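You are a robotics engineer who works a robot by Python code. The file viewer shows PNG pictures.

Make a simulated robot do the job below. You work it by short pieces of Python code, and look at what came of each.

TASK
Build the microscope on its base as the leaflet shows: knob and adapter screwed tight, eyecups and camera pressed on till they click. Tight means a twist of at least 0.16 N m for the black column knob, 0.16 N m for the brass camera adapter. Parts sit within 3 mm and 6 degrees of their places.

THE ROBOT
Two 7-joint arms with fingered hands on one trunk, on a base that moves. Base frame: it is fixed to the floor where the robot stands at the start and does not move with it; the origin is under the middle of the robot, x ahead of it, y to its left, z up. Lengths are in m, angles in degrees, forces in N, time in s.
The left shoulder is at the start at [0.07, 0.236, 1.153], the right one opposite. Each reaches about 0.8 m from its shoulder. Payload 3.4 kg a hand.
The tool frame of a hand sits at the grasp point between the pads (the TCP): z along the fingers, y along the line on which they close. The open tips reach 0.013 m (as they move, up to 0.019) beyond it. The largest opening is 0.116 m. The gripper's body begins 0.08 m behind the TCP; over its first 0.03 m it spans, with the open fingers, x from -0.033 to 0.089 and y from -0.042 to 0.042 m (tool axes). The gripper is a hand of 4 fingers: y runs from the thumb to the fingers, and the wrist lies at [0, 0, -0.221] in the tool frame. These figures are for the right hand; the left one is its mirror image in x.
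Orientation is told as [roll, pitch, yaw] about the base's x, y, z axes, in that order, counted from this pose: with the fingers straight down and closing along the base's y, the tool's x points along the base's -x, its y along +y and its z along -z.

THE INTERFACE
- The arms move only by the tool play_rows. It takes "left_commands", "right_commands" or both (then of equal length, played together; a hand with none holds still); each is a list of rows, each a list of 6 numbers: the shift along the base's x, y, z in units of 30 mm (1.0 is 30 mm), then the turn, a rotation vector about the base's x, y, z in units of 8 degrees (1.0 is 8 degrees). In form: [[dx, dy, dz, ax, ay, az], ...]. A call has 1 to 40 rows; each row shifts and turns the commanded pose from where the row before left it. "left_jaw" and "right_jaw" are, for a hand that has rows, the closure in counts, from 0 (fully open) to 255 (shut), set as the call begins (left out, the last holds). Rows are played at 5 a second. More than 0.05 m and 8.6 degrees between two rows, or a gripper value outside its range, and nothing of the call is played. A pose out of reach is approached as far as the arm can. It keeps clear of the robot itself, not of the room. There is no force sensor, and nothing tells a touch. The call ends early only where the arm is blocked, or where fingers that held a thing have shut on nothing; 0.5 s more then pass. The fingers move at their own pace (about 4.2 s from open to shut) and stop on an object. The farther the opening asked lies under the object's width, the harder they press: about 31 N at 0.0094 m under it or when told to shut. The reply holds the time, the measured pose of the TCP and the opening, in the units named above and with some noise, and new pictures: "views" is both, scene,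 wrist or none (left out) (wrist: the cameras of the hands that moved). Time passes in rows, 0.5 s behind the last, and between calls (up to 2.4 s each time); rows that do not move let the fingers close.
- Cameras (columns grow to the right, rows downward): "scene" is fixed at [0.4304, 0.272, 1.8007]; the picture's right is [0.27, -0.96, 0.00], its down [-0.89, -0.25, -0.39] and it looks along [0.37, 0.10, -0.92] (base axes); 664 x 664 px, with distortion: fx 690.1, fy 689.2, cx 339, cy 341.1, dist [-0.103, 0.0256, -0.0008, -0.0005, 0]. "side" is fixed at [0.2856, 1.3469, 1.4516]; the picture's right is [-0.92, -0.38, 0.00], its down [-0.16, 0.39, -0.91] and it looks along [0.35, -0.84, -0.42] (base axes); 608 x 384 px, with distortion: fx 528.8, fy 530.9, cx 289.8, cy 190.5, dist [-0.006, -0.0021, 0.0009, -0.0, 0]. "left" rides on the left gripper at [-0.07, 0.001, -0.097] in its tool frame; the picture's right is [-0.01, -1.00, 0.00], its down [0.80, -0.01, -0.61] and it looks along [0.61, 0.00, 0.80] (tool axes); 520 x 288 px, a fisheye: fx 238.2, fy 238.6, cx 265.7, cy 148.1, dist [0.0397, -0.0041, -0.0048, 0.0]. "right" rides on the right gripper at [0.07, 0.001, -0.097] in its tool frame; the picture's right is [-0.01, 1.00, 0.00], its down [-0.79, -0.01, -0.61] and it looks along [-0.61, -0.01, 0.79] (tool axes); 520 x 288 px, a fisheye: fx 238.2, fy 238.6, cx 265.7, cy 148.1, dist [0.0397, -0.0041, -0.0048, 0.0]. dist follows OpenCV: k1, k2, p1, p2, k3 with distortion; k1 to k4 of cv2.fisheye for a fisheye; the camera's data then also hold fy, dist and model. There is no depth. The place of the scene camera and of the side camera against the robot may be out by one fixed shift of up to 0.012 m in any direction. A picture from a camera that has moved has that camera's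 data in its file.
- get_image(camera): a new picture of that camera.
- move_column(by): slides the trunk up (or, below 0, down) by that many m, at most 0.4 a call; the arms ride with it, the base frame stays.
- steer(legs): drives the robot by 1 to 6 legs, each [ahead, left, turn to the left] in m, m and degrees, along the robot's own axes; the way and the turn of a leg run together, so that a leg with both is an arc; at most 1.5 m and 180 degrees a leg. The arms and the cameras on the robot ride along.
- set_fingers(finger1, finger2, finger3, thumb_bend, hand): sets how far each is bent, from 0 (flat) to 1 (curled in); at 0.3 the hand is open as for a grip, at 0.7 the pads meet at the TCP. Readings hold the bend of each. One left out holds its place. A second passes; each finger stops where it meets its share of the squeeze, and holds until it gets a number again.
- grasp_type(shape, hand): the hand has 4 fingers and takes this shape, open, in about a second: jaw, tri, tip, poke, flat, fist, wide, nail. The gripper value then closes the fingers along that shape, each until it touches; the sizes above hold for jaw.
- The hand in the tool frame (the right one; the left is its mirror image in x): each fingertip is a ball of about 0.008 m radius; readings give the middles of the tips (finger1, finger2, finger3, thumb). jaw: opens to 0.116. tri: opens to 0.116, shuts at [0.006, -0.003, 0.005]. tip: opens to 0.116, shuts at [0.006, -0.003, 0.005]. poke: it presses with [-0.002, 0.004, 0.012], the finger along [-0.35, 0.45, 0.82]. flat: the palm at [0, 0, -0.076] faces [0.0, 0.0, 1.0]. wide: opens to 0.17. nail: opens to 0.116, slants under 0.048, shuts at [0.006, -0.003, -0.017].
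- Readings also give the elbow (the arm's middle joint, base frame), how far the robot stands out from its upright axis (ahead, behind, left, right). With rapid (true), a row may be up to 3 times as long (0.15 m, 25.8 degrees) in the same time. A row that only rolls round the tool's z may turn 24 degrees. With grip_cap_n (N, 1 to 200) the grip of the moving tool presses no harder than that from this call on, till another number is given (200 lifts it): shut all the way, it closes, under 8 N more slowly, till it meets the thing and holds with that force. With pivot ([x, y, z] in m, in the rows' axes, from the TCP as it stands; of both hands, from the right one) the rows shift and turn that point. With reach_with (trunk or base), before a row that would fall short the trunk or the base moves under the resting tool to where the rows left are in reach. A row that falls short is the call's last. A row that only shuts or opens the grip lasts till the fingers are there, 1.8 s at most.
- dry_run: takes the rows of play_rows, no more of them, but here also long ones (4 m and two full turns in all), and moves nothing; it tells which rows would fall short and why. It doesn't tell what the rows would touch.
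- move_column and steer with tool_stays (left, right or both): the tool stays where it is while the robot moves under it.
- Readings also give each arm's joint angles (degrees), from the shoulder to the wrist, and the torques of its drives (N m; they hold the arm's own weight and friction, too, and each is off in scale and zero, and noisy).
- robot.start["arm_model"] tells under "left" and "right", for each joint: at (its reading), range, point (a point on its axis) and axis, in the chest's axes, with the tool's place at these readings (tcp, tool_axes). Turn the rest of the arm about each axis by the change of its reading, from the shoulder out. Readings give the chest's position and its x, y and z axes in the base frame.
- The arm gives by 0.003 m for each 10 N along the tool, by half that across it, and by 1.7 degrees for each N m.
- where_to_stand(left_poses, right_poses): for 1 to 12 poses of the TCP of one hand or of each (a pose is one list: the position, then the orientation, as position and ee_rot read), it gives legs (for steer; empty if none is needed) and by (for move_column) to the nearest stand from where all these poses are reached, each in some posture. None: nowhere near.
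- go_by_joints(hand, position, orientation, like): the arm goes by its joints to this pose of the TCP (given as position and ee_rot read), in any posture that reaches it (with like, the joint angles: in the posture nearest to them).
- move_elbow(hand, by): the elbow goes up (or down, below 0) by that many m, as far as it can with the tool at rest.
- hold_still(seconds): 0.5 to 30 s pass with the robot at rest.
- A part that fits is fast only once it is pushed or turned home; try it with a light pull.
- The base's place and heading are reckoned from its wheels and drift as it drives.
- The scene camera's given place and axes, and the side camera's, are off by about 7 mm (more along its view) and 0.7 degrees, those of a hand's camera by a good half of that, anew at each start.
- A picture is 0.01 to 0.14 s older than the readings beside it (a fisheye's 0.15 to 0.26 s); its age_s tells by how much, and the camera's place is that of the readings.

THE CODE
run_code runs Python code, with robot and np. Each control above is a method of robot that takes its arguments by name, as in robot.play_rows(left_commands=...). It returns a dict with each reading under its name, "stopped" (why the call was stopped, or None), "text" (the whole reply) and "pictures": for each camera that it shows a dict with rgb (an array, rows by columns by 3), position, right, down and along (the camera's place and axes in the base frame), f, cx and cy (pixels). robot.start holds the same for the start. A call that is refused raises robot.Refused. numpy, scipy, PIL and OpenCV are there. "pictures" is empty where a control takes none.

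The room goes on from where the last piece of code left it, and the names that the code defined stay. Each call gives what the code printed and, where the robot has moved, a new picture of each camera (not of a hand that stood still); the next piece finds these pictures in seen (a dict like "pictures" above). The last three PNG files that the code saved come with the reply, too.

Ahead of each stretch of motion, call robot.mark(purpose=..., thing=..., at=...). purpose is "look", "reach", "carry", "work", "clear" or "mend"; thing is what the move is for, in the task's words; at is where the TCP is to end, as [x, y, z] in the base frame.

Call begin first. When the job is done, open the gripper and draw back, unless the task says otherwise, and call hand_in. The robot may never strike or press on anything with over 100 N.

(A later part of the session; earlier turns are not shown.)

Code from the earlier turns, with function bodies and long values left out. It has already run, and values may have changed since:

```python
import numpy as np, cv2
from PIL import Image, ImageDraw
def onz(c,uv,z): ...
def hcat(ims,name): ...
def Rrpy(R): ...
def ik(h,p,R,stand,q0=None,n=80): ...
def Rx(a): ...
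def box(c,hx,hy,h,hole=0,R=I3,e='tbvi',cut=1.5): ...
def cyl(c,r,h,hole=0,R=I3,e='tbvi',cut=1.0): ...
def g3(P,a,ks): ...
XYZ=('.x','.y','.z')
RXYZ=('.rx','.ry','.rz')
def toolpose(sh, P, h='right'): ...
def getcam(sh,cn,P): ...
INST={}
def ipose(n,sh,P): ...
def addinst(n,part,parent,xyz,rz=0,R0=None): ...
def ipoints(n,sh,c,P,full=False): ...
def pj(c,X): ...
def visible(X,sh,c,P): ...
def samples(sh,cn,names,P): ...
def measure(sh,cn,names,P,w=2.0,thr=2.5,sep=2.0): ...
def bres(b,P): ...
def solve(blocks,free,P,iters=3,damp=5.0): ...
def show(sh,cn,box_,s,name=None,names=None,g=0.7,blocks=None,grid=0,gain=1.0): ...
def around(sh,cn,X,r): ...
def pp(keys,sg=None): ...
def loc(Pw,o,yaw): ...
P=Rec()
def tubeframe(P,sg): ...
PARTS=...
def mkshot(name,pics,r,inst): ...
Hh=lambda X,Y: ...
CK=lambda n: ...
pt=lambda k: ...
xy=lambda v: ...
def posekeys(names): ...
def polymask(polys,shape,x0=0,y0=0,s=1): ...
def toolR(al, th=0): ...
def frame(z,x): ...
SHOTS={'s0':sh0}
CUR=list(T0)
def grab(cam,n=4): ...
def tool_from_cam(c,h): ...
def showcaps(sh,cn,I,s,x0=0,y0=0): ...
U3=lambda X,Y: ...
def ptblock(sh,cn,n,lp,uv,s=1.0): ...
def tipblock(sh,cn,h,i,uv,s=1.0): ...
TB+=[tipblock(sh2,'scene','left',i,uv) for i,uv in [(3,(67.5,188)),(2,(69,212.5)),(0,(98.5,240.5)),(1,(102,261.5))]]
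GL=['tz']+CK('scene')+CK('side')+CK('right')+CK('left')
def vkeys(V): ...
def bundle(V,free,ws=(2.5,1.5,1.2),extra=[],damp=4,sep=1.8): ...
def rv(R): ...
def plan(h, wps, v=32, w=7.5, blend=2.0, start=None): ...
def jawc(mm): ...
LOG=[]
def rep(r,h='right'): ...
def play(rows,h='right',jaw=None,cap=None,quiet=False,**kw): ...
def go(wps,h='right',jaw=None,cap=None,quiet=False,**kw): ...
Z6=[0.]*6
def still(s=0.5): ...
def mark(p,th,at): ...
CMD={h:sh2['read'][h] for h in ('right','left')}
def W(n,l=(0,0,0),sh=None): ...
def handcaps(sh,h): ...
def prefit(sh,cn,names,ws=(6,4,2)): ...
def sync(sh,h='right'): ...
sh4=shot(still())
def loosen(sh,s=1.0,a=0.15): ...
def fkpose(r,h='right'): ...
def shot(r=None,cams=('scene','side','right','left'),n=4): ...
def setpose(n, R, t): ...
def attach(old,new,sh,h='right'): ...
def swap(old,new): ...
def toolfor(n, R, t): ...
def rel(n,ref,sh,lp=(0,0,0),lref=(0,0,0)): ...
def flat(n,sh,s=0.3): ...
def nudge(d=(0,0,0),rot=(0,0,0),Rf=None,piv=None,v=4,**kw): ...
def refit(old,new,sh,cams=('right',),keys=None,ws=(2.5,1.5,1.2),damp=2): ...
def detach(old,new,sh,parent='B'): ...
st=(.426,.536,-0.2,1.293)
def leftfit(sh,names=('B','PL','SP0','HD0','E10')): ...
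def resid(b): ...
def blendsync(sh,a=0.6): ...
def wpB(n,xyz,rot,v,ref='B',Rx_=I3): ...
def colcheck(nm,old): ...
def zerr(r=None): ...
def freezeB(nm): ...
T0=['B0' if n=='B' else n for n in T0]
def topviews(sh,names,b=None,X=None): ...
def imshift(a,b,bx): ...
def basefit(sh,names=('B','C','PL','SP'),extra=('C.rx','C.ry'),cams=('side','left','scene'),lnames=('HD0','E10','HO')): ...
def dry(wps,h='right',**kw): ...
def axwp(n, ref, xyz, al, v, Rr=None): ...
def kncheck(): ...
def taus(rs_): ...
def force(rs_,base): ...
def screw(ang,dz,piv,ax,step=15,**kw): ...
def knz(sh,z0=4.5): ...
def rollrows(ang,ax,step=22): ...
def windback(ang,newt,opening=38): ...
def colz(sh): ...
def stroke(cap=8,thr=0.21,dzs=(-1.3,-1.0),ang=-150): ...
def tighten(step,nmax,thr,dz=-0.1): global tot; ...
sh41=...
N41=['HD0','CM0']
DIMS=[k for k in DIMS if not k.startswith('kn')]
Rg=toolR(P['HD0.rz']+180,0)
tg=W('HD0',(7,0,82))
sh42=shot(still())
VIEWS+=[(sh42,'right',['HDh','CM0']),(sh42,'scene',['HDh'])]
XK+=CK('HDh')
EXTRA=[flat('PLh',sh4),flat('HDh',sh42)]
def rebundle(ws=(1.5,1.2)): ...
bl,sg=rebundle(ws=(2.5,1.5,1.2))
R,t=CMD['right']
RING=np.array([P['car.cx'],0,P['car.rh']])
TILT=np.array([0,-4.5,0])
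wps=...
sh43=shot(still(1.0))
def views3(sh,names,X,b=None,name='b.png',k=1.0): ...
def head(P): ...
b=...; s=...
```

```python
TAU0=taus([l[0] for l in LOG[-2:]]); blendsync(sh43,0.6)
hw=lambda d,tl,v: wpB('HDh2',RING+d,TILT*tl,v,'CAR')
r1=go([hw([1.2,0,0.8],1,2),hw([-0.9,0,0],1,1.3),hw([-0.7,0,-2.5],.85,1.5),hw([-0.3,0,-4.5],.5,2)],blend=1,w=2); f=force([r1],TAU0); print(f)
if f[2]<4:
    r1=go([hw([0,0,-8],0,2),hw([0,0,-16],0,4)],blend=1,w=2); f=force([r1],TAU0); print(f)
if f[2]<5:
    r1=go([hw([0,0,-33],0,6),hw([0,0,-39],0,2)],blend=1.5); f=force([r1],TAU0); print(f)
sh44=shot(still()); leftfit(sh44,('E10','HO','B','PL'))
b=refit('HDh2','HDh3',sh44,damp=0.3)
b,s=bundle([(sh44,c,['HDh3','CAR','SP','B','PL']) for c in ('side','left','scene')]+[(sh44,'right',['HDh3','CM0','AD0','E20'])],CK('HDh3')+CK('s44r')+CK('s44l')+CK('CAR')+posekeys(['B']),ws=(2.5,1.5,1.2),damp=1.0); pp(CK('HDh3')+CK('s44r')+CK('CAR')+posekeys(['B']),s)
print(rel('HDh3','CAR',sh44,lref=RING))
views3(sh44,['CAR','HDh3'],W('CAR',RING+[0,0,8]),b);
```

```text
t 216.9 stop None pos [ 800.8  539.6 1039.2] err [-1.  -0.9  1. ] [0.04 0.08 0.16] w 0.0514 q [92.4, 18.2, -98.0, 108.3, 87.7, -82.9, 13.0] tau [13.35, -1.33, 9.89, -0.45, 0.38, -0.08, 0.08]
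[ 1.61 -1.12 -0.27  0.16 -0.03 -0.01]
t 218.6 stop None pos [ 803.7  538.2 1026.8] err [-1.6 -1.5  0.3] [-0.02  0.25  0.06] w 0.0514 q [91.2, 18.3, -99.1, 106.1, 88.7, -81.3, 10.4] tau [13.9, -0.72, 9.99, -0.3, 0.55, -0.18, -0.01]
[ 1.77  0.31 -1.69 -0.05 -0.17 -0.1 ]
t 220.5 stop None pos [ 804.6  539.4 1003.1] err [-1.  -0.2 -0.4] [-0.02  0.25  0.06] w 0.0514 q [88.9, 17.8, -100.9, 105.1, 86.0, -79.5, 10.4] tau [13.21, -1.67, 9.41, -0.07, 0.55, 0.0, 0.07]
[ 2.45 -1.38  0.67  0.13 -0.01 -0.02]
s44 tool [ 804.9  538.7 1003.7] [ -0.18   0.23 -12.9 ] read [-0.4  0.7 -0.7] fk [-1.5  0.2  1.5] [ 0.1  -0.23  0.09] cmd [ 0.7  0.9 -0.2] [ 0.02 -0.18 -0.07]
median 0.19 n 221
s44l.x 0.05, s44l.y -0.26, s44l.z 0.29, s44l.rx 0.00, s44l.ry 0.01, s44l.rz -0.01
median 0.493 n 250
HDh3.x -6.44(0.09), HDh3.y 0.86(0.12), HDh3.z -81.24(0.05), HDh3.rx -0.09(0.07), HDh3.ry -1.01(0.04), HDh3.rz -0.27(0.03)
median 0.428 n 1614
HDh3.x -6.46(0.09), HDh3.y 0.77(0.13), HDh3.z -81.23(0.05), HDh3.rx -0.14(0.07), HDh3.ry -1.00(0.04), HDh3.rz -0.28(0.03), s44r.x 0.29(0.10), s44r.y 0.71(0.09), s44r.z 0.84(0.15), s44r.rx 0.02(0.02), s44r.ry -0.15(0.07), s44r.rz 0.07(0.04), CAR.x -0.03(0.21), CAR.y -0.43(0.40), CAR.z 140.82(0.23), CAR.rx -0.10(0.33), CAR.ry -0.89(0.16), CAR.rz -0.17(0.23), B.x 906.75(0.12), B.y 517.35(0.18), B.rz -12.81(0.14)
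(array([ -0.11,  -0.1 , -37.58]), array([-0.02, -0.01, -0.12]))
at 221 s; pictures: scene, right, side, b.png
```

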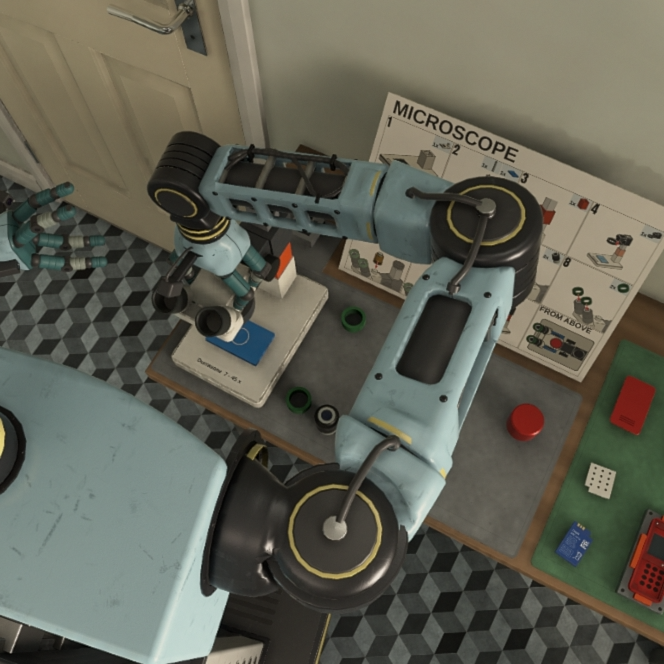

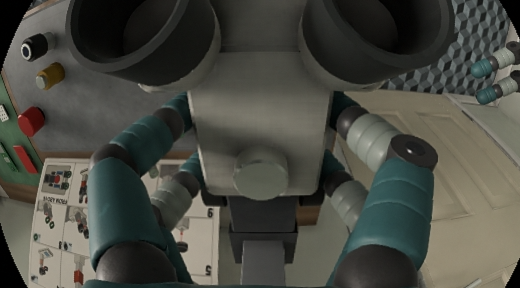

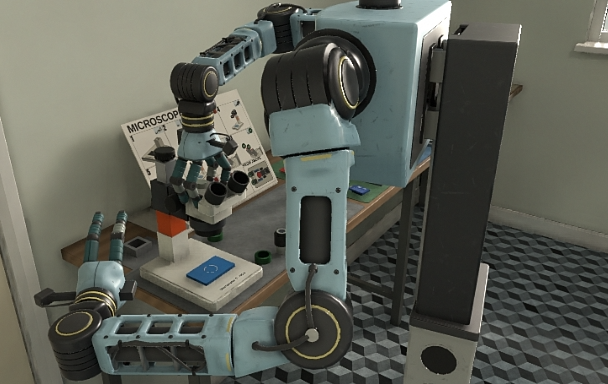

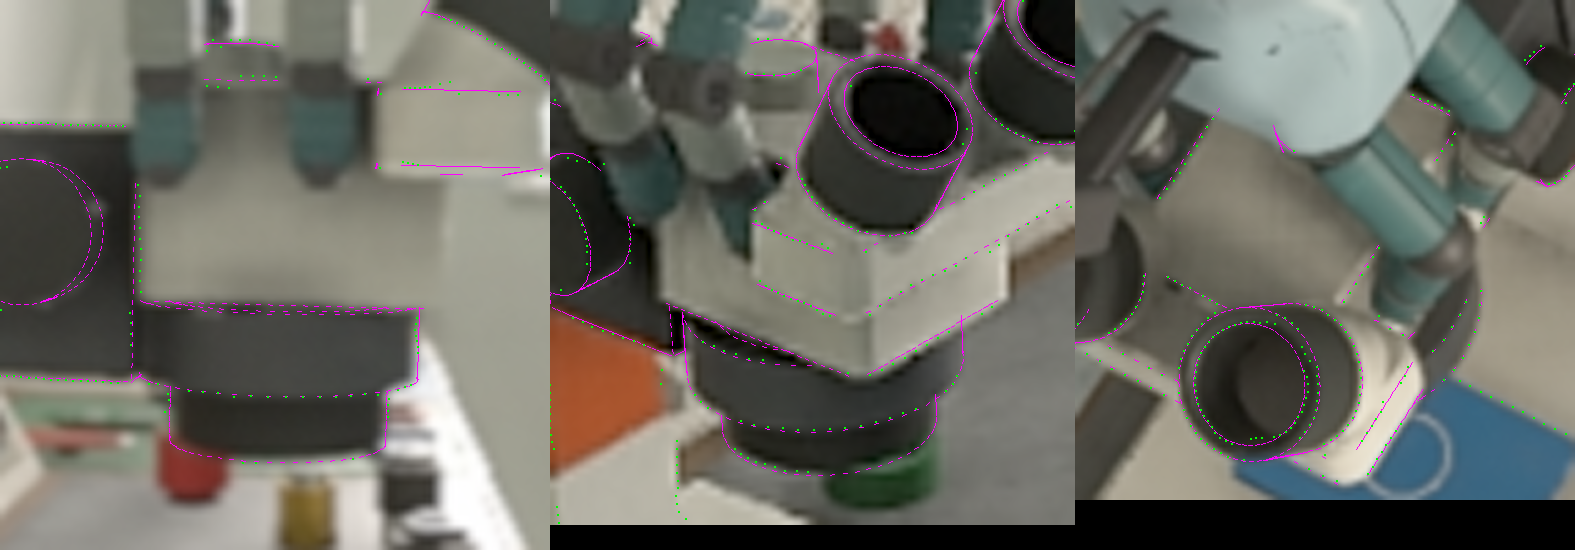

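```python
R,t=CMD['right']; r1=go([(t+[0,0,-2.0],None,1)],blend=1); print(force([r1],TAU0))
addinst('HD','hd','CAR',RING+[0,0,-39.0])
c=getcam(sh44,'scene',P); c2=getcam(sh44,'side',P)
for z in (1.33,1.38): print(onz(c,[[228,468],[130,400],[0,358]],z).round(3).tolist())
def tubepose(sg,sh=None):
    R,t=ipose('HD',sh,P); Rt,tt=tubeframe(P,sg); return R@Rt,t+R@tt
for sg in (1,-1):
    Rt,tt=tubepose(sg)
    for d in (20,60,90):
        p=tt+Rt[:,2]*d; Rq=toolR(167.1,31)
        q,e,mg,el=ik('right',p/1000,Rq,st,last['right_joint angles']); 
        R,t=CMD['right']
        tx=robot.dry_run(right_commands=plan('right',[(t+[0,0,60],None),(p,Rq)]))['text'].split('\n')[0]
        print(sg,d,p.round(0),(p+Rt[:,2]*221).round(0),q.round(0),round(e,4),tx)
```

```text
t 221.6 stop None pos [ 804.4  539.9 1001.1] err [-1.2  0.3 -0.4] [-0.02  0.25  0.06] w 0.0514 q [88.8, 17.9, -101.0, 105.1, 85.9, -79.3, 10.3] tau [13.47, -1.04, 9.6, -0.02, 0.47, -0.16, 0.06]
[ 2.4  -0.13 -0.4   0.02  0.05 -0.03]
[[0.52, 0.383, 1.33], [0.548, 0.466, 1.33], [0.552, 0.574, 1.33]]
[[0.512, 0.372, 1.38], [0.537, 0.446, 1.38], [0.54, 0.542, 1.38]]
1 20 [ 733.  590. 1061.] [ 622.  616. 1251.] [ 111.   -9. -106.  118.   79.  -87.   51.] 0.0 every row is in reach
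1 60 [ 713.  595. 1096.] [ 602.  621. 1285.] [ 120.  -11. -101.  120.   88.  -86.   51.] 0.0 every row is in reach
1 90 [ 698.  598. 1121.] [ 587.  624. 1311.] [125. -11. -97. 120.  95. -85.  51.] 0.0 right hand would fall short: row 9 (row 9: the arm would meet the robot's body; short by 0.004 m and 1.0 degrees; the last pose is in reach with the trunk moved by -0.1 m; with reach_with the robot looks for a place from which the rows are in reach)
-1 20 [ 718.  528. 1061.] [ 608.  553. 1251.] [ 116.   -1. -109.  133.   79.  -83.   56.] 0.0 every row is in reach
-1 60 [ 698.  532. 1096.] [ 588.  558. 1285.] [ 124.   -2. -103.  135.   88.  -83.   57.] 0.0 every row is in reach
-1 90 [ 683.  536. 1121.] [ 573.  562. 1311.] [129.  -2. -98. 135.  95. -83.  56.] 0.0 right hand would fall short: row 8, 9 (row 8: the arm would meet the robot's body; short by 0.006 m and 1.0 degrees; the last pose is in reach with the trunk moved by -0.3 m; with reach_with the robot looks for a place from which the rows are in reach)
at 222 s; pictures: scene, side
```

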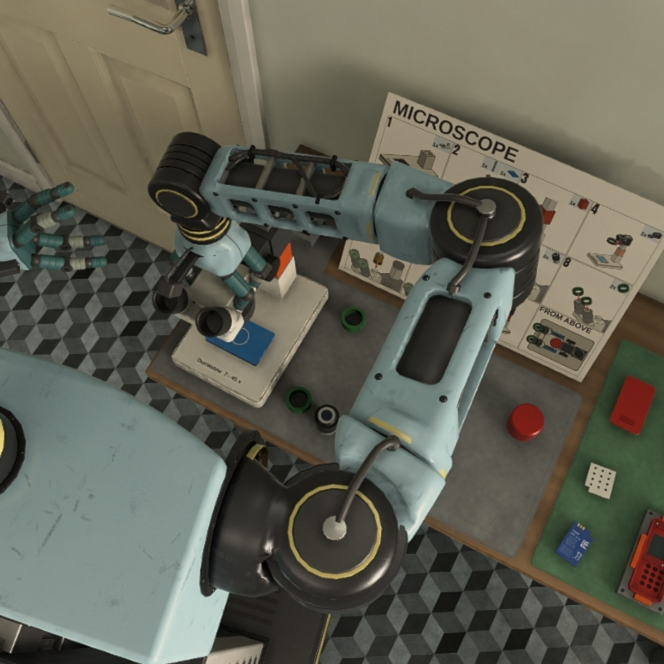

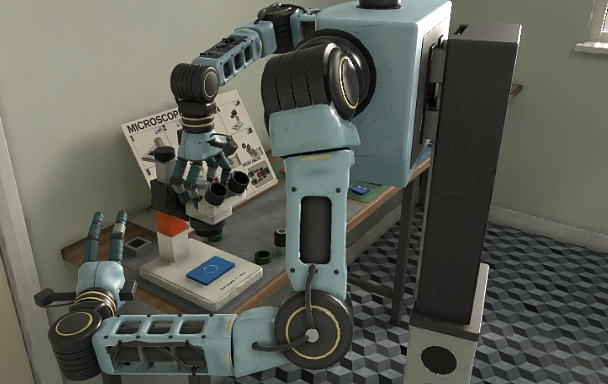

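```python
for i in range(3):
    R,t=CMD['right']; r1=go([(t+[-0.3,0,-1.6],None,1)],blend=1); f=force([r1],TAU0); print(f)
    if f[2]>3.5: break
sh45=shot(still()); leftfit(sh45,('E10','HO','B','PL'))
b,s=bundle([(sh45,c,['HDh3','CAR','SP','B','PL']) for c in ('side','left','scene')]+[(sh45,'right',['HDh3','CM0','AD0','E20'])],CK('HDh3')+CK('s45r')+CK('s45l')+CK('CAR')+posekeys(['B']),ws=(2.5,1.5,1.2),damp=1.0); pp(CK('HDh3')+CK('s45r')+CK('CAR')+posekeys(['B']),s)
print(rel('HDh3','CAR',sh45,lref=RING))
views3(sh45,[],W('CAR',RING+[0,0,0]),None,k=0.7);
```

```text
t 222.3 stop None pos [ 805.5  539.9 1000.5] err [0.2 0.3 0.6] [-0.02  0.25  0.06] w 0.0514 q [88.6, 17.8, -101.1, 105.0, 85.8, -79.2, 10.3] tau [12.55, -1.15, 8.81, 0.11, 0.51, -0.07, 0.03]
[ 2.68 -0.4   2.3  -0.01  0.06 -0.06]
t 223.0 stop None pos [ 805.4  540.1 1000.2] err [0.4 0.5 1.9] [0.07 0.23 0.06] w 0.0514 q [88.5, 17.8, -101.1, 104.8, 85.7, -79.2, 10.3] tau [10.35, -2.28, 6.95, 0.19, 0.62, 0.16, 0.05]
[ 3.29 -2.51  9.    0.2   0.1  -0.05]
s45 tool [ 805.3  539.1 1001.3] [ -0.12   0.25 -12.89] read [ 0.1  1.  -1.1] fk [-1.8 -1.3  0.5] [ 0.12 -0.17  0.15] cmd [-0.2  0.4 -3. ] [-0.05 -0.18 -0.07]
median 0.22 n 216
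s45l.x -0.45, s45l.y -0.33, s45l.z 0.44, s45l.rx -0.01, s45l.ry 0.01, s45l.rz -0.02
median 0.437 n 1619
HDh3.x -6.66(0.09), HDh3.y 0.68(0.13), HDh3.z -80.90(0.05), HDh3.rx -0.17(0.07), HDh3.ry -0.82(0.04), HDh3.rz -0.32(0.03), s45r.x -0.07(0.10), s45r.y 0.13(0.09), s45r.z 0.66(0.15), s45r.rx 0.04(0.02), s45r.ry -0.13(0.07), s45r.rz 0.02(0.04), CAR.x -0.28(0.22), CAR.y -0.31(0.40), CAR.z 140.65(0.23), CAR.rx 0.03(0.33), CAR.ry -0.96(0.15), CAR.rz -0.12(0.24), B.x 906.78(0.12), B.y 517.33(0.18), B.rz -12.86(0.14)
(array([ -0.21,  -0.31, -39.48]), array([-0.1 ,  0.28, -0.21]))
at 224 s; pictures: scene, side, b.png
```

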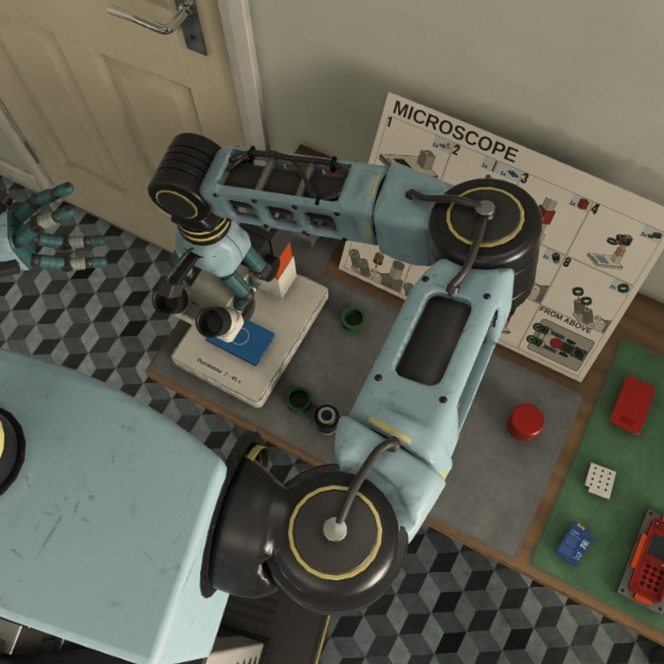

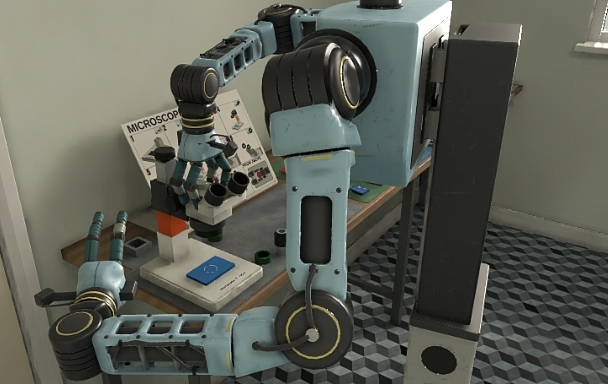

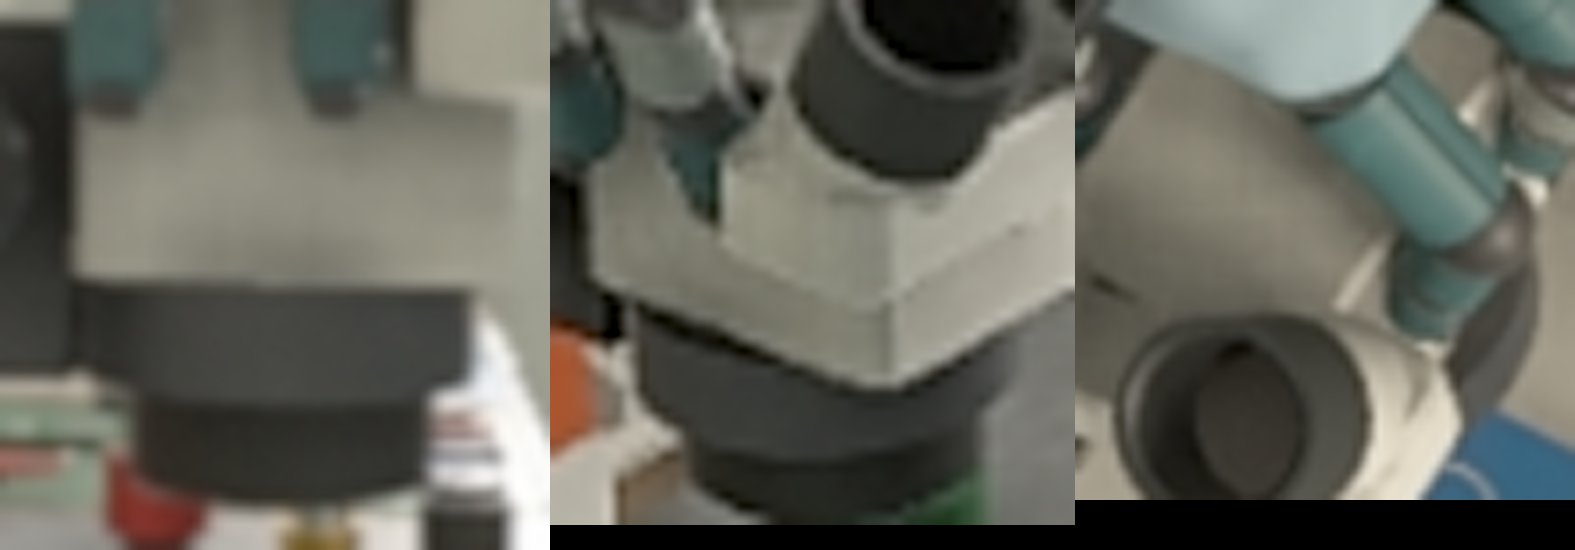

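```python
import inspect
print(CUR); print(list(SHOTS)[-3:]); print(last['text'][:1500])
for n in CUR: 
    try: print(n, INST[n]['part'], INST[n]['parent'], W(n,sh=SHOTS[list(SHOTS)[-1]]).round(1))
    except Exception as e: print(n,e)
import PIL.Image as Im
ims=[Im.fromarray(robot.get_image(camera=c)['pictures'][c]['rgb']) for c in ('scene','side','left','right')]
ims[0].resize((996,996)).save('a.png'); ims[1].resize((1216,768)).save('b.png')
c=Im.new('RGB',(1040,1152)); c.paste(ims[2].resize((1040,576)),(0,0)); c.paste(ims[3].resize((1040,576)),(0,576)); c.save('c.png')
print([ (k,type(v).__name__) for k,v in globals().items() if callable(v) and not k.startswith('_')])
```

```text
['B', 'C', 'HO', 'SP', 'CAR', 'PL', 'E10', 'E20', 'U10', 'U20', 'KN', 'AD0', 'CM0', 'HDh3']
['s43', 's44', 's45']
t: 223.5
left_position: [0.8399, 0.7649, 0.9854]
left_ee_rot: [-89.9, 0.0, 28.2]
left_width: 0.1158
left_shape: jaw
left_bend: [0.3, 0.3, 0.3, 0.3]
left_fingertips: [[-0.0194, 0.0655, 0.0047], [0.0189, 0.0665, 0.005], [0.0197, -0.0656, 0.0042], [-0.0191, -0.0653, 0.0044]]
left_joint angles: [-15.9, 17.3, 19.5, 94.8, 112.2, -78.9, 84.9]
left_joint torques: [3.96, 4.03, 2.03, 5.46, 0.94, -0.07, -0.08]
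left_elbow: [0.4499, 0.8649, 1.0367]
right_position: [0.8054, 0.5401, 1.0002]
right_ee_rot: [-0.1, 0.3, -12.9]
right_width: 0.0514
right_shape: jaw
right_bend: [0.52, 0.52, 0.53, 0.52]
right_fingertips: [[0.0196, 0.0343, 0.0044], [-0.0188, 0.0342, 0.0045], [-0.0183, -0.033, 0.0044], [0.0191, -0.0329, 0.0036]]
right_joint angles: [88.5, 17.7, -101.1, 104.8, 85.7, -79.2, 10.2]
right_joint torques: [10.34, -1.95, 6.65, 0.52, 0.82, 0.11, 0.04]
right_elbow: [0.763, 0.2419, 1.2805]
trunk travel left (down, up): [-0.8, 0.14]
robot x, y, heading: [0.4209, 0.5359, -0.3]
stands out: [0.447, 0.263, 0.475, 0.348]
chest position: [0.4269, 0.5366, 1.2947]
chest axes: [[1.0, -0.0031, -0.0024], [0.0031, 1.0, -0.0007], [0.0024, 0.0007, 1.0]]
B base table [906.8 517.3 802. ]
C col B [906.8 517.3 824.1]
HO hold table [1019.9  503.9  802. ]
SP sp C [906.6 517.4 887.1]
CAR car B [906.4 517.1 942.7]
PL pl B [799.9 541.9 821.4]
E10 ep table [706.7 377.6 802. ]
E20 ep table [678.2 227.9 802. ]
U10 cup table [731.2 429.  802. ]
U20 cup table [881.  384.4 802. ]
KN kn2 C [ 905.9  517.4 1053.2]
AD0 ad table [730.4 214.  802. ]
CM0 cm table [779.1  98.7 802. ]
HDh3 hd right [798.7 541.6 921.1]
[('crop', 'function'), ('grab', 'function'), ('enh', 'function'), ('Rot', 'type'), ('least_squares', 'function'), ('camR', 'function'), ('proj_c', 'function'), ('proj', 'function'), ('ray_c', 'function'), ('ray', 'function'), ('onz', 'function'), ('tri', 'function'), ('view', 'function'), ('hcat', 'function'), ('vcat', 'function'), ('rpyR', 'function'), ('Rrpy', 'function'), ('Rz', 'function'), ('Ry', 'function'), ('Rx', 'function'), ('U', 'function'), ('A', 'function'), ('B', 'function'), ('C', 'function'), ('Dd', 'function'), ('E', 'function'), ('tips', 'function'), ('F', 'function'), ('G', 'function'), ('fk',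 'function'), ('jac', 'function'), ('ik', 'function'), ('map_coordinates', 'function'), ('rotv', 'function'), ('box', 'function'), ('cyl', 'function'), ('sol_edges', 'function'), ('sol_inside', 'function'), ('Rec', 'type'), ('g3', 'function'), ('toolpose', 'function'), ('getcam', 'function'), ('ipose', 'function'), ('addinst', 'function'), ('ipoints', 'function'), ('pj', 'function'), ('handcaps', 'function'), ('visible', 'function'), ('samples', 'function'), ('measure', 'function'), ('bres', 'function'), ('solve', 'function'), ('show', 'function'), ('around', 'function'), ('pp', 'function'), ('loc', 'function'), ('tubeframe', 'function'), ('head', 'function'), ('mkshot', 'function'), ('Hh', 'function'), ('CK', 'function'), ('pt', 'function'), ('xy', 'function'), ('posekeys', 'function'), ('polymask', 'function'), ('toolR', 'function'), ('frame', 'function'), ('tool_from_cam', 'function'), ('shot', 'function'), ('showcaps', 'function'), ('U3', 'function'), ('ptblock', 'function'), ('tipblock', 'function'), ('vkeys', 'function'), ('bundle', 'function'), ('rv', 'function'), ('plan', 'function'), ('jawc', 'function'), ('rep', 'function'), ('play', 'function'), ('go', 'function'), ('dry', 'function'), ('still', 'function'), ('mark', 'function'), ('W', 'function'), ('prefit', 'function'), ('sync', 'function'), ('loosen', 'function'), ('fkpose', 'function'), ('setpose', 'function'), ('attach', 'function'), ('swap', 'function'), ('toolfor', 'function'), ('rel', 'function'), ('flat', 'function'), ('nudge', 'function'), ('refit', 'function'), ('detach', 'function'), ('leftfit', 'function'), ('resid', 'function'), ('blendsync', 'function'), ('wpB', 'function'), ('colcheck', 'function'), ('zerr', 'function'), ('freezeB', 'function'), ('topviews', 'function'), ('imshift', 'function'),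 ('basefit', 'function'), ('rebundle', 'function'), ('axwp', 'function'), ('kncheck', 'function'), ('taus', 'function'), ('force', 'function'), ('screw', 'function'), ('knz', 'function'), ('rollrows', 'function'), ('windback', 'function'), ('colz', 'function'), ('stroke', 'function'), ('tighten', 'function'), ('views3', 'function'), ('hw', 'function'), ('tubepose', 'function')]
at 224 s; pictures: a.png, b.png, c.png
```

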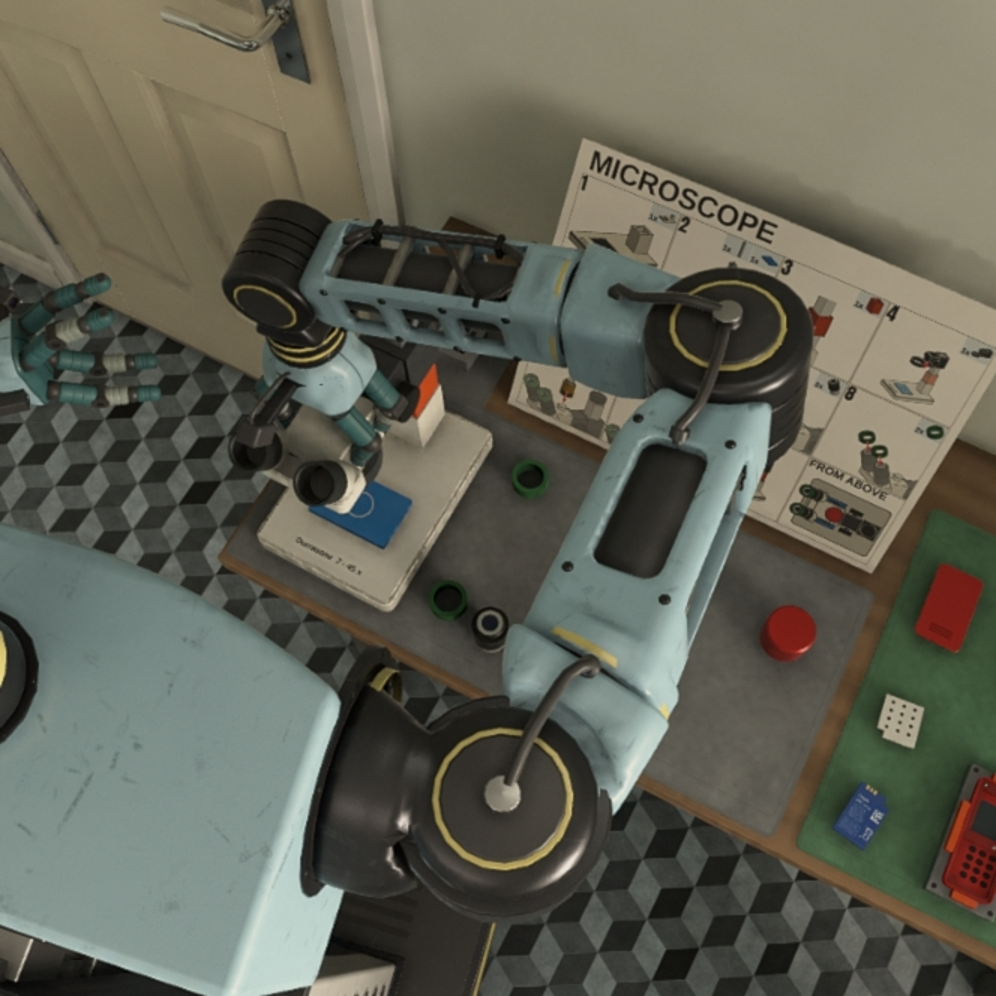

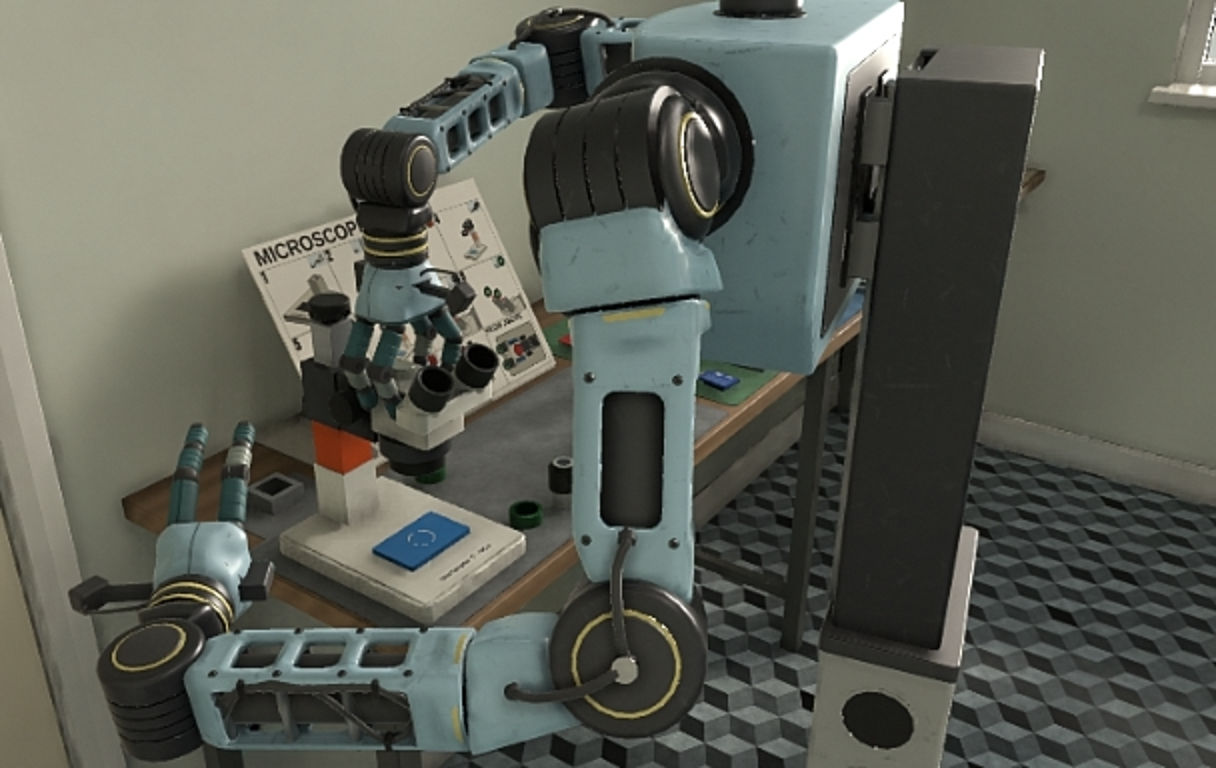

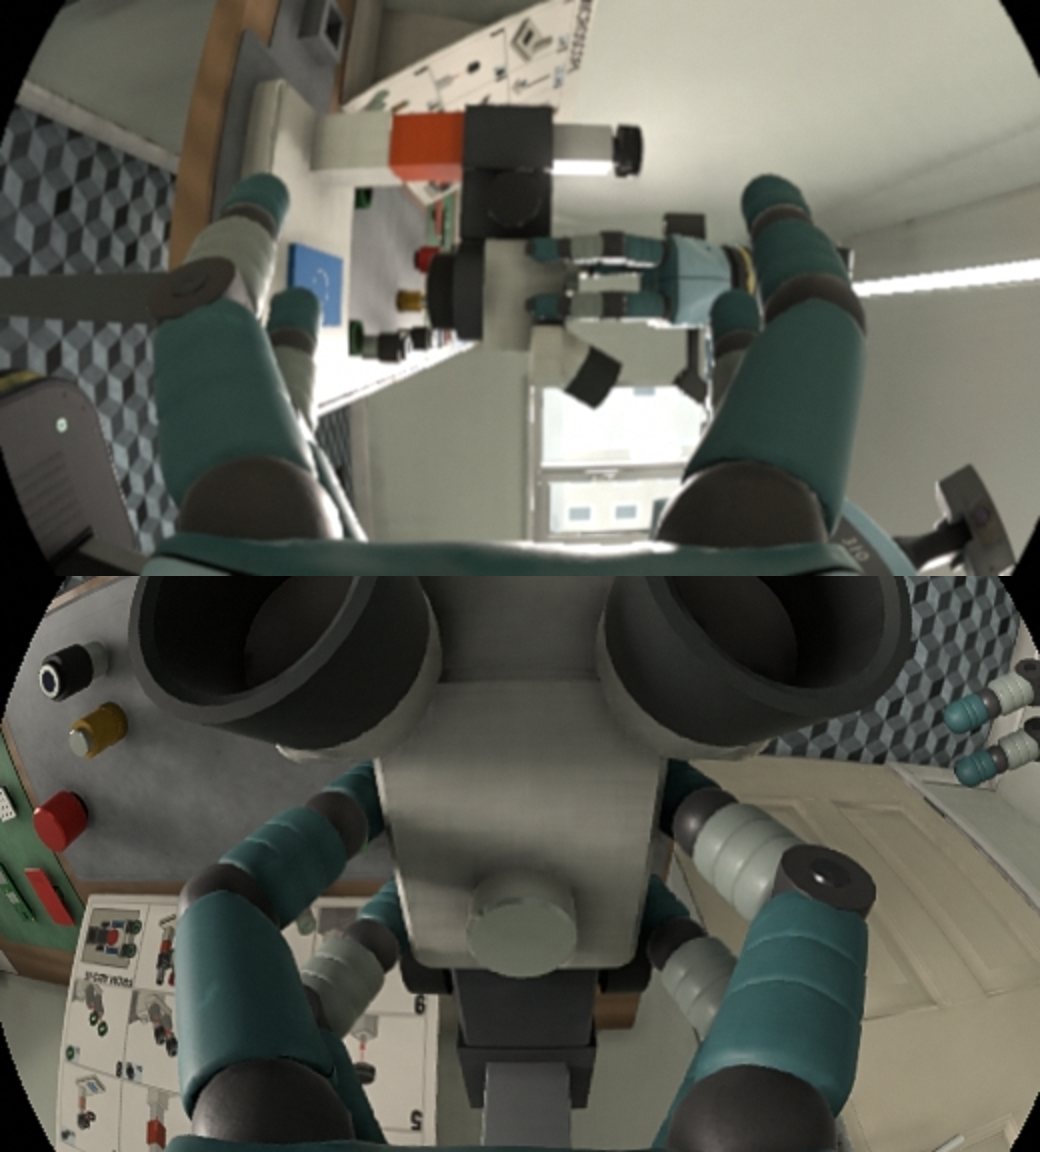

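```python
print(list(SHOTS))
im=Im.fromarray(robot.start['pictures']['scene']['rgb']).crop((330,90,664,400)).resize((1336,1240),Im.LANCZOS); im.save('a.png')
print({k:round(v,2) for k,v in P.items() if k.split('.')[0] in ('ep','cup','ad','cm','hd','e','u','a','c','h','t')})
print([k for k in P if not k.startswith('s') ])
```

```text
['s0', 's1', 's2', 's3', 's4', 's5', 's6', 's7', 's8', 's9', 's10', 's11', 's12', 's13', 's14', 's15', 's16', 's17', 's18', 's19', 's20', 's21', 's22', 's23', 's24', 's25', 's26', 's27', 's28', 's29', 's30', 's31', 's32', 's33', 's34', 's35', 's36', 's37', 's38', 's39', 's40', 's41', 's42', 's43', 's44', 's45']
{'ep.r0': np.float64(14.37), 'ep.h0': np.float64(21.3), 'ep.r1': np.float64(18.01), 'ep.h1': np.float64(47.57), 'ep.r2': np.float64(12.01), 'ep.h2': np.float64(53.8), 'ep.r3': np.float64(8.36), 'cup.r': np.float64(19.02), 'cup.i': np.float64(14.41), 'cup.h': np.float64(15.03), 'ad.r': np.float64(16.0), 'ad.h': np.float64(36.28), 'ad.r2': np.float64(11.05), 'ad.h2': np.float64(43.39), 'cm.r0': np.float64(17.54), 'cm.h0': np.float64(9.73), 'cm.r': np.float64(23.95), 'cm.h': np.float64(41.79), 'hd.r': np.float64(28.9), 'hd.h0': np.float64(39.08), 'hd.h1': np.float64(93.92), 'hd.xb': np.float64(32.82), 'hd.xf': np.float64(-40.17), 'hd.w': np.float64(28.71), 'hd.sx': np.float64(12.5), 'hd.sr': np.float64(11.31), 'hd.sh': np.float64(105.1), 'hd.bx': np.float64(-43.29), 'hd.bhx': np.float64(18.86), 'hd.bw': np.float64(51.95), 'hd.b0': np.float64(73.35), 'hd.b1': np.float64(90.57), 'hd.tx': np.float64(-63.41), 'hd.ty': np.float64(32.07), 'hd.tz': np.float64(123.28), 'hd.ta': np.float64(29.97), 'hd.tr': np.float64(18.47), 'hd.ti': np.float64(14.56), 'hd.tl': np.float64(25.19), 'hd.z0': np.float64(-0.02)}
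['tz', 'b.h', 'b.xb', 'b.xf', 'b.hy', 'b.sh', 'b.so', 'b.si', 'b.rx', 'b.rhx', 'b.rhy', 'b.rz', 'col.w', 'col.h', 'col.sr', 'col.sh', 'hold.w', 'hold.h', 'car.w', 'car.i', 'car.h', 'car.bx', 'car.bw', 'car.kx', 'car.kz', 'car.kr', 'car.k0', 'car.k1', 'car.cx', 'car.ro', 'car.ri', 'car.rh', 'pl.hx', 'pl.hy', 'pl.h', 'ep.r0', 'ep.h0', 'ep.r1', 'ep.h1', 'ep.r2', 'ep.h2', 'ep.r3', 'cup.r', 'cup.i', 'cup.h', 'kn.r', 'kn.h', 'ad.r', 'ad.h', 'ad.r2', 'ad.h2', 'cm.r0', 'cm.h0', 'cm.r', 'cm.h', 'hd.r', 'hd.h0', 'hd.h1', 'hd.xb', 'hd.xf', 'hd.w', 'hd.sx', 'hd.sr', 'hd.sh', 'hd.bx', 'hd.bhx', 'hd.bw', 'hd.b0', 'hd.b1', 'hd.tx', 'hd.ty', 'hd.tz', 'hd.ta', 'hd.tr', 'hd.ti', 'hd.tl', 'psock_bl.x', 'psock_bl.y', 'psock_bl.z', 'psock_br.x', 'psock_br.y', 'psock_br.z', 'psock_fr.x', 'psock_fr.y', 'psock_fr.z', 'psock_fl.x', 'psock_fl.y', 'psock_fl.z', 'phole_bl.x', 'phole_bl.y', 'phole_bl.z', 'phole_br.x', 'phole_br.y', 'phole_br.z', 'phole_fr.x', 'phole_fr.y', 'phole_fr.z', 'phole_fl.x', 'phole_fl.y', 'phole_fl.z', 'prect_bl.x', 'prect_bl.y', 'prect_bl.z', 'prect_br.x', 'prect_br.y', 'prect_br.z', 'prect_fr.x', 'prect_fr.y', 'prect_fr.z', 'prect_fl.x', 'prect_fl.y', 'prect_fl.z', 'ptable_fl.x', 'ptable_fl.y', 'ptable_fl.z', 'psp_bl.x', 'psp_bl.y', 'psp_bl.z', 'psp_br.x', 'psp_br.y', 'psp_br.z', 'psp_fr.x', 'psp_fr.y', 'psp_fr.z', 'psp_fl.x', 'psp_fl.y', 'psp_fl.z', 'ppl_fl.x', 'ppl_fl.y', 'ppl_fl.z', 'ppl_br.x', 'ppl_br.y', 'ppl_br.z', 'ppl_c.x', 'ppl_c.y', 'ppl_c.z', 'pep1.x', 'pep1.y', 'pep1.z', 'pep2.x', 'pep2.y', 'pep2.z', 'pad.x', 'pad.y', 'pad.z', 'pcam.x', 'pcam.y', 'pcam.z', 'pknob.x', 'pknob.y', 'pknob.z', 'pstud.x', 'pstud.y', 'pstud.z', 'pcup1.x', 'pcup1.y', 'pcup1.z', 'pcup2.x', 'pcup2.y', 'pcup2.z', 'pcar_hole.x', 'pcar_hole.y', 'pcar_hole.z', 'pcol_fl.x', 'pcol_fl.y', 'pcol_fl.z',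 'pcol_fr.x', 'pcol_fr.y', 'pcol_fr.z', 'pcol_stud.x', 'pcol_stud.y', 'pcol_stud.z', 'phold_fl.x', 'phold_fl.y', 'phold_fl.z', 'phold_fr.x', 'phold_fr.y', 'phold_fr.z', 'right.rx', 'right.ry', 'right.z', 'right.y', 'right.x', 'right.rz', 'B.x', 'B.y', 'B.z', 'B.rz', 'B.rx', 'B.ry', 'C0.x', 'C0.y', 'C0.z', 'C0.rz', 'C0.rx', 'C0.ry', 'HO.x', 'HO.y', 'HO.z', 'HO.rz', 'HO.rx', 'HO.ry', 'SP0.x', 'SP0.y', 'SP0.z', 'SP0.rz', 'SP0.rx', 'SP0.ry', 'CAR0.x', 'CAR0.y', 'CAR0.z', 'CAR0.rz', 'CAR0.rx', 'CAR0.ry', 'PL0.x', 'PL0.y', 'PL0.z', 'PL0.rz', 'PL0.rx', 'PL0.ry', 'E10.x', 'E10.y', 'E10.z', 'E10.rz', 'E10.rx', 'E10.ry', 'E20.x', 'E20.y', 'E20.z', 'E20.rz', 'E20.rx', 'E20.ry', 'U10.x', 'U10.y', 'U10.z', 'U10.rz', 'U10.rx', 'U10.ry', 'U20.x', 'U20.y', 'U20.z', 'U20.rz', 'U20.rx', 'U20.ry', 'KN0.x', 'KN0.y', 'KN0.z', 'KN0.rz', 'KN0.rx', 'KN0.ry', 'AD0.x', 'AD0.y', 'AD0.z', 'AD0.rz', 'AD0.rx', 'AD0.ry', 'CM0.x', 'CM0.y', 'CM0.z', 'CM0.rz', 'CM0.rx', 'CM0.ry', 'HD0.x', 'HD0.y', 'HD0.z', 'HD0.rz', 'HD0.rx', 'HD0.ry', 'left.z', 'left.y', 'left.ry', 'left.x', 'left.rx', 'left.rz', 'kn.h0', 'PL1.x', 'PL1.y', 'PL1.z', 'PL1.rz', 'PL1.rx', 'PL1.ry', 'PLh.x', 'PLh.y', 'PLh.z', 'PLh.rz', 'PLh.rx', 'PLh.ry', 'PLh2.x', 'PLh2.y', 'PLh2.z', 'PLh2.rx', 'PLh2.ry', 'PLh2.rz', 'PL.x', 'PL.y', 'PL.z', 'PL.rz', 'PL.rx', 'PL.ry', 'Ch.x', 'Ch.y', 'Ch.z', 'Ch.rz', 'Ch.rx', 'Ch.ry', 'Ch2.x', 'Ch2.y', 'Ch2.z', 'Ch2.rx', 'Ch2.ry', 'Ch2.rz', 'Ch3.x', 'Ch3.y', 'Ch3.z', 'Ch3.rx', 'Ch3.ry', 'Ch3.rz', 'B0.x', 'B0.y', 'B0.z', 'B0.rx', 'B0.ry', 'B0.rz', 'C.x', 'C.y', 'C.z', 'C.rz', 'C.rx', 'C.ry', 'SPh.x', 'SPh.y', 'SPh.z', 'SPh.rz', 'SPh.rx', 'SPh.ry', 'SPh2.x', 'SPh2.y', 'SPh2.z', 'SPh2.rx', 'SPh2.ry', 'SPh2.rz', 'SP.x', 'SP.y', 'SP.z', 'SP.rz', 'SP.rx', 'SP.ry', 'B1.x', 'B1.y', 'B1.rz', 'CARh.x', 'CARh.y', 'CARh.z',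 'CARh.rz', 'CARh.rx', 'CARh.ry', 'CARh2.x', 'CARh2.y', 'CARh2.z', 'CARh2.rx', 'CARh2.ry', 'CARh2.rz', 'CARh3.x', 'CARh3.y', 'CARh3.z', 'CARh3.rx', 'CARh3.ry', 'CARh3.rz', 'CAR.x', 'CAR.y', 'CAR.z', 'CAR.rz', 'CAR.rx', 'CAR.ry', 'kn.rt', 'KNh.x', 'KNh.y', 'KNh.z', 'KNh.rz', 'KNh.rx', 'KNh.ry', 'KN.x', 'KN.y', 'KN.z', 'KN.rz', 'KN.rx', 'KN.ry', 'HDh.x', 'HDh.y', 'HDh.z', 'HDh.rz', 'HDh.rx', 'HDh.ry', 'HDh2.x', 'HDh2.y', 'HDh2.z', 'HDh2.rx', 'HDh2.ry', 'HDh2.rz', 'hd.z0', 'HDh3.x', 'HDh3.y', 'HDh3.z', 'HDh3.rx', 'HDh3.ry', 'HDh3.rz', 'HD.x', 'HD.y', 'HD.z', 'HD.rz', 'HD.rx', 'HD.ry']
at 224 s; pictures: a.png
```

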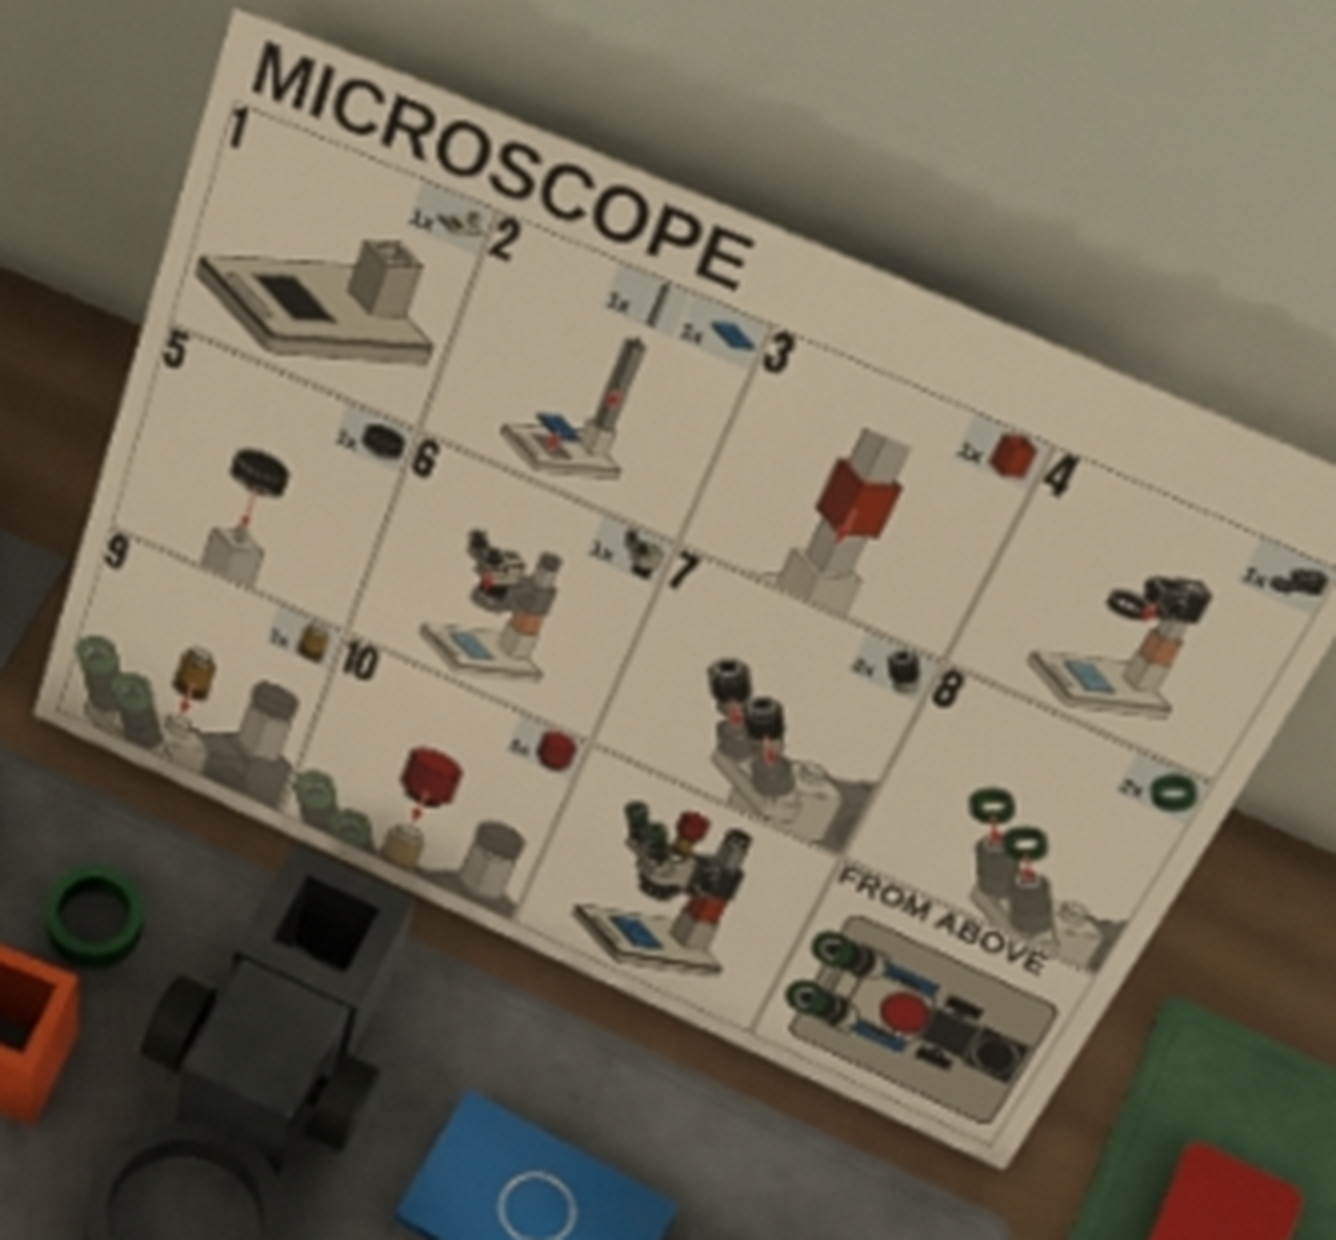

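```python
print(PARTS.keys())
print(PARTS['ep'](P)); print(PARTS['cup'](P))
print(SHOTS['s45'].keys(), SHOTS['s45']['pics']['left'].keys())
print(CMD['right'][1], Rrpy(CMD['right'][0]))
print([P['HD'+k] for k in XYZ+RXYZ],RING)
```

```text
dict_keys(['base', 'col', 'hold', 'sp', 'car', 'pl', 'ep', 'cup', 'kn', 'ad', 'cm', 'hd', 'kn2'])
[{'k': 'c', 'c': array([0., 0., 0.]), 'r': np.float64(14.367713250045435), 'h': np.float64(21.29514071041024), 'hole': 0, 'R': array([[1., 0., 0.],
       [0., 1., 0.],
       [0., 0., 1.]]), 'e': 'bv', 'cut': 1.0}, {'k': 'c', 'c': array([ 0.    ,  0.    , 21.2951]), 'r': np.float64(18.012596925097313), 'h': np.float64(26.277802576846508), 'hole': 0, 'R': array([[1., 0., 0.],
       [0., 1., 0.],
       [0., 0., 1.]]), 'e': 'tbvi', 'cut': 1.0}, {'k': 'c', 'c': array([ 0.    ,  0.    , 47.5729]), 'r': np.float64(12.00980312727786), 'h': np.float64(6.226959238461816), 'hole': np.float64(8.357694006358997), 'R': array([[1., 0., 0.],
       [0., 1., 0.],
       [0., 0., 1.]]), 'e': 'tbvi', 'cut': 1.0}]
[{'k': 'c', 'c': array([0., 0., 0.]), 'r': np.float64(19.02242441838155), 'h': np.float64(15.026011009111004), 'hole': np.float64(14.406298387434527), 'R': array([[1., 0., 0.],
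       [0., 1., 0.],
       [0., 0., 1.]]), 'e': 'tbvi', 'cut': 1.0}]
dict_keys(['name', 'pics', 'r', 'inst', 'tool', 'read', 'cmd', 'camt', 'fk', 'capsright', 'capsleft']) dict_keys(['position', 'right', 'down', 'along', 'f', 'cx', 'cy', 'fy', 'dist', 'model', 'age_s', 'rgb', 'rgbf'])
[805.0195 539.5815 998.259 ] [ -0.1203   0.0618 -12.9643]
[-110.63293902589517, 0.0, -19.24755532164766, 0, 0, 0] [-110.6329    0.       19.7524]
at 224 s; pictures: none, as the robot has not moved
```

```python
def best(n,k=3,z=10):
    X=W(n,(0,0,z)); o=[]
    for s_ in SHOTS.values():
        if 'right' not in s_['pics']: continue
        c=getcam(s_,'right',P); uv=pj(c,X[None])[0]; d=np.linalg.norm(X-c['t'])
        if 20<uv[0]<500 and 12<uv[1]<270 and (X-c['t'])@c['R'][:,2]>0: o.append((d,s_['name'],uv.round()))
    return sorted(o)[:k]
rows_=[]
for n in ('U10','U20','E10','E20'):
    b=best(n,5); print(n,b)
    ims=[]
    for d,nm,uv in b:
        r_=int(238*40/d); I=show(SHOTS[nm],'right',around(SHOTS[nm],'right',W(n,(0,0,10 if n[0]=='U' else 28)),r_),150/r_,names=[],g=0.55); ims.append(I.resize((300,300)))
    rows_.append(hcat(ims,'c.png') or Image.open('c.png').copy())
I=Image.new('RGB',(1520,1200))
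for i,r_ in enumerate(rows_): I.paste(r_,(0,300*i))
I.save('a.png')
```

```text
U10 [(np.float64(218.06065713502738), 's26', array([276., 250.])), (np.float64(235.9223778155363), 's6', array([220., 233.])), (np.float64(236.54197955009278), 's8', array([221., 235.])), (np.float64(237.18076273156868), 's9', array([221., 236.])), (np.float64(238.15540457678418), 's7', array([221., 234.]))]
U20 [(np.float64(173.74406561859138), 's21', array([391.,  87.])), (np.float64(192.8656264145963), 's16', array([252., 122.])), (np.float64(206.5504164095739), 's20', array([372.,  68.])), (np.float64(210.4265085014833), 's15', array([253.,  77.])), (np.float64(265.3201338990499), 's6', array([373., 234.]))]
E10 [(np.float64(170.59074930600545), 's26', array([264., 212.])), (np.float64(200.82929216531323), 's25', array([266., 171.])), (np.float64(285.92610090248115), 's6', array([216., 259.])), (np.float64(286.77307730096504), 's8', array([217., 260.])), (np.float64(287.40435742774196), 's9', array([217., 261.]))]
E20 [(np.float64(185.1448111733656), 's4', array([ 64., 146.])), (np.float64(224.22414540956774), 's3', array([100.,  97.])), (np.float64(441.46925957910076), 's45', array([44., 43.])), (np.float64(443.2332185445026), 's44', array([45., 42.])), (np.float64(470.6784880890783), 's43', array([60., 25.]))]
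at 224 s; pictures: c.png, a.png
```

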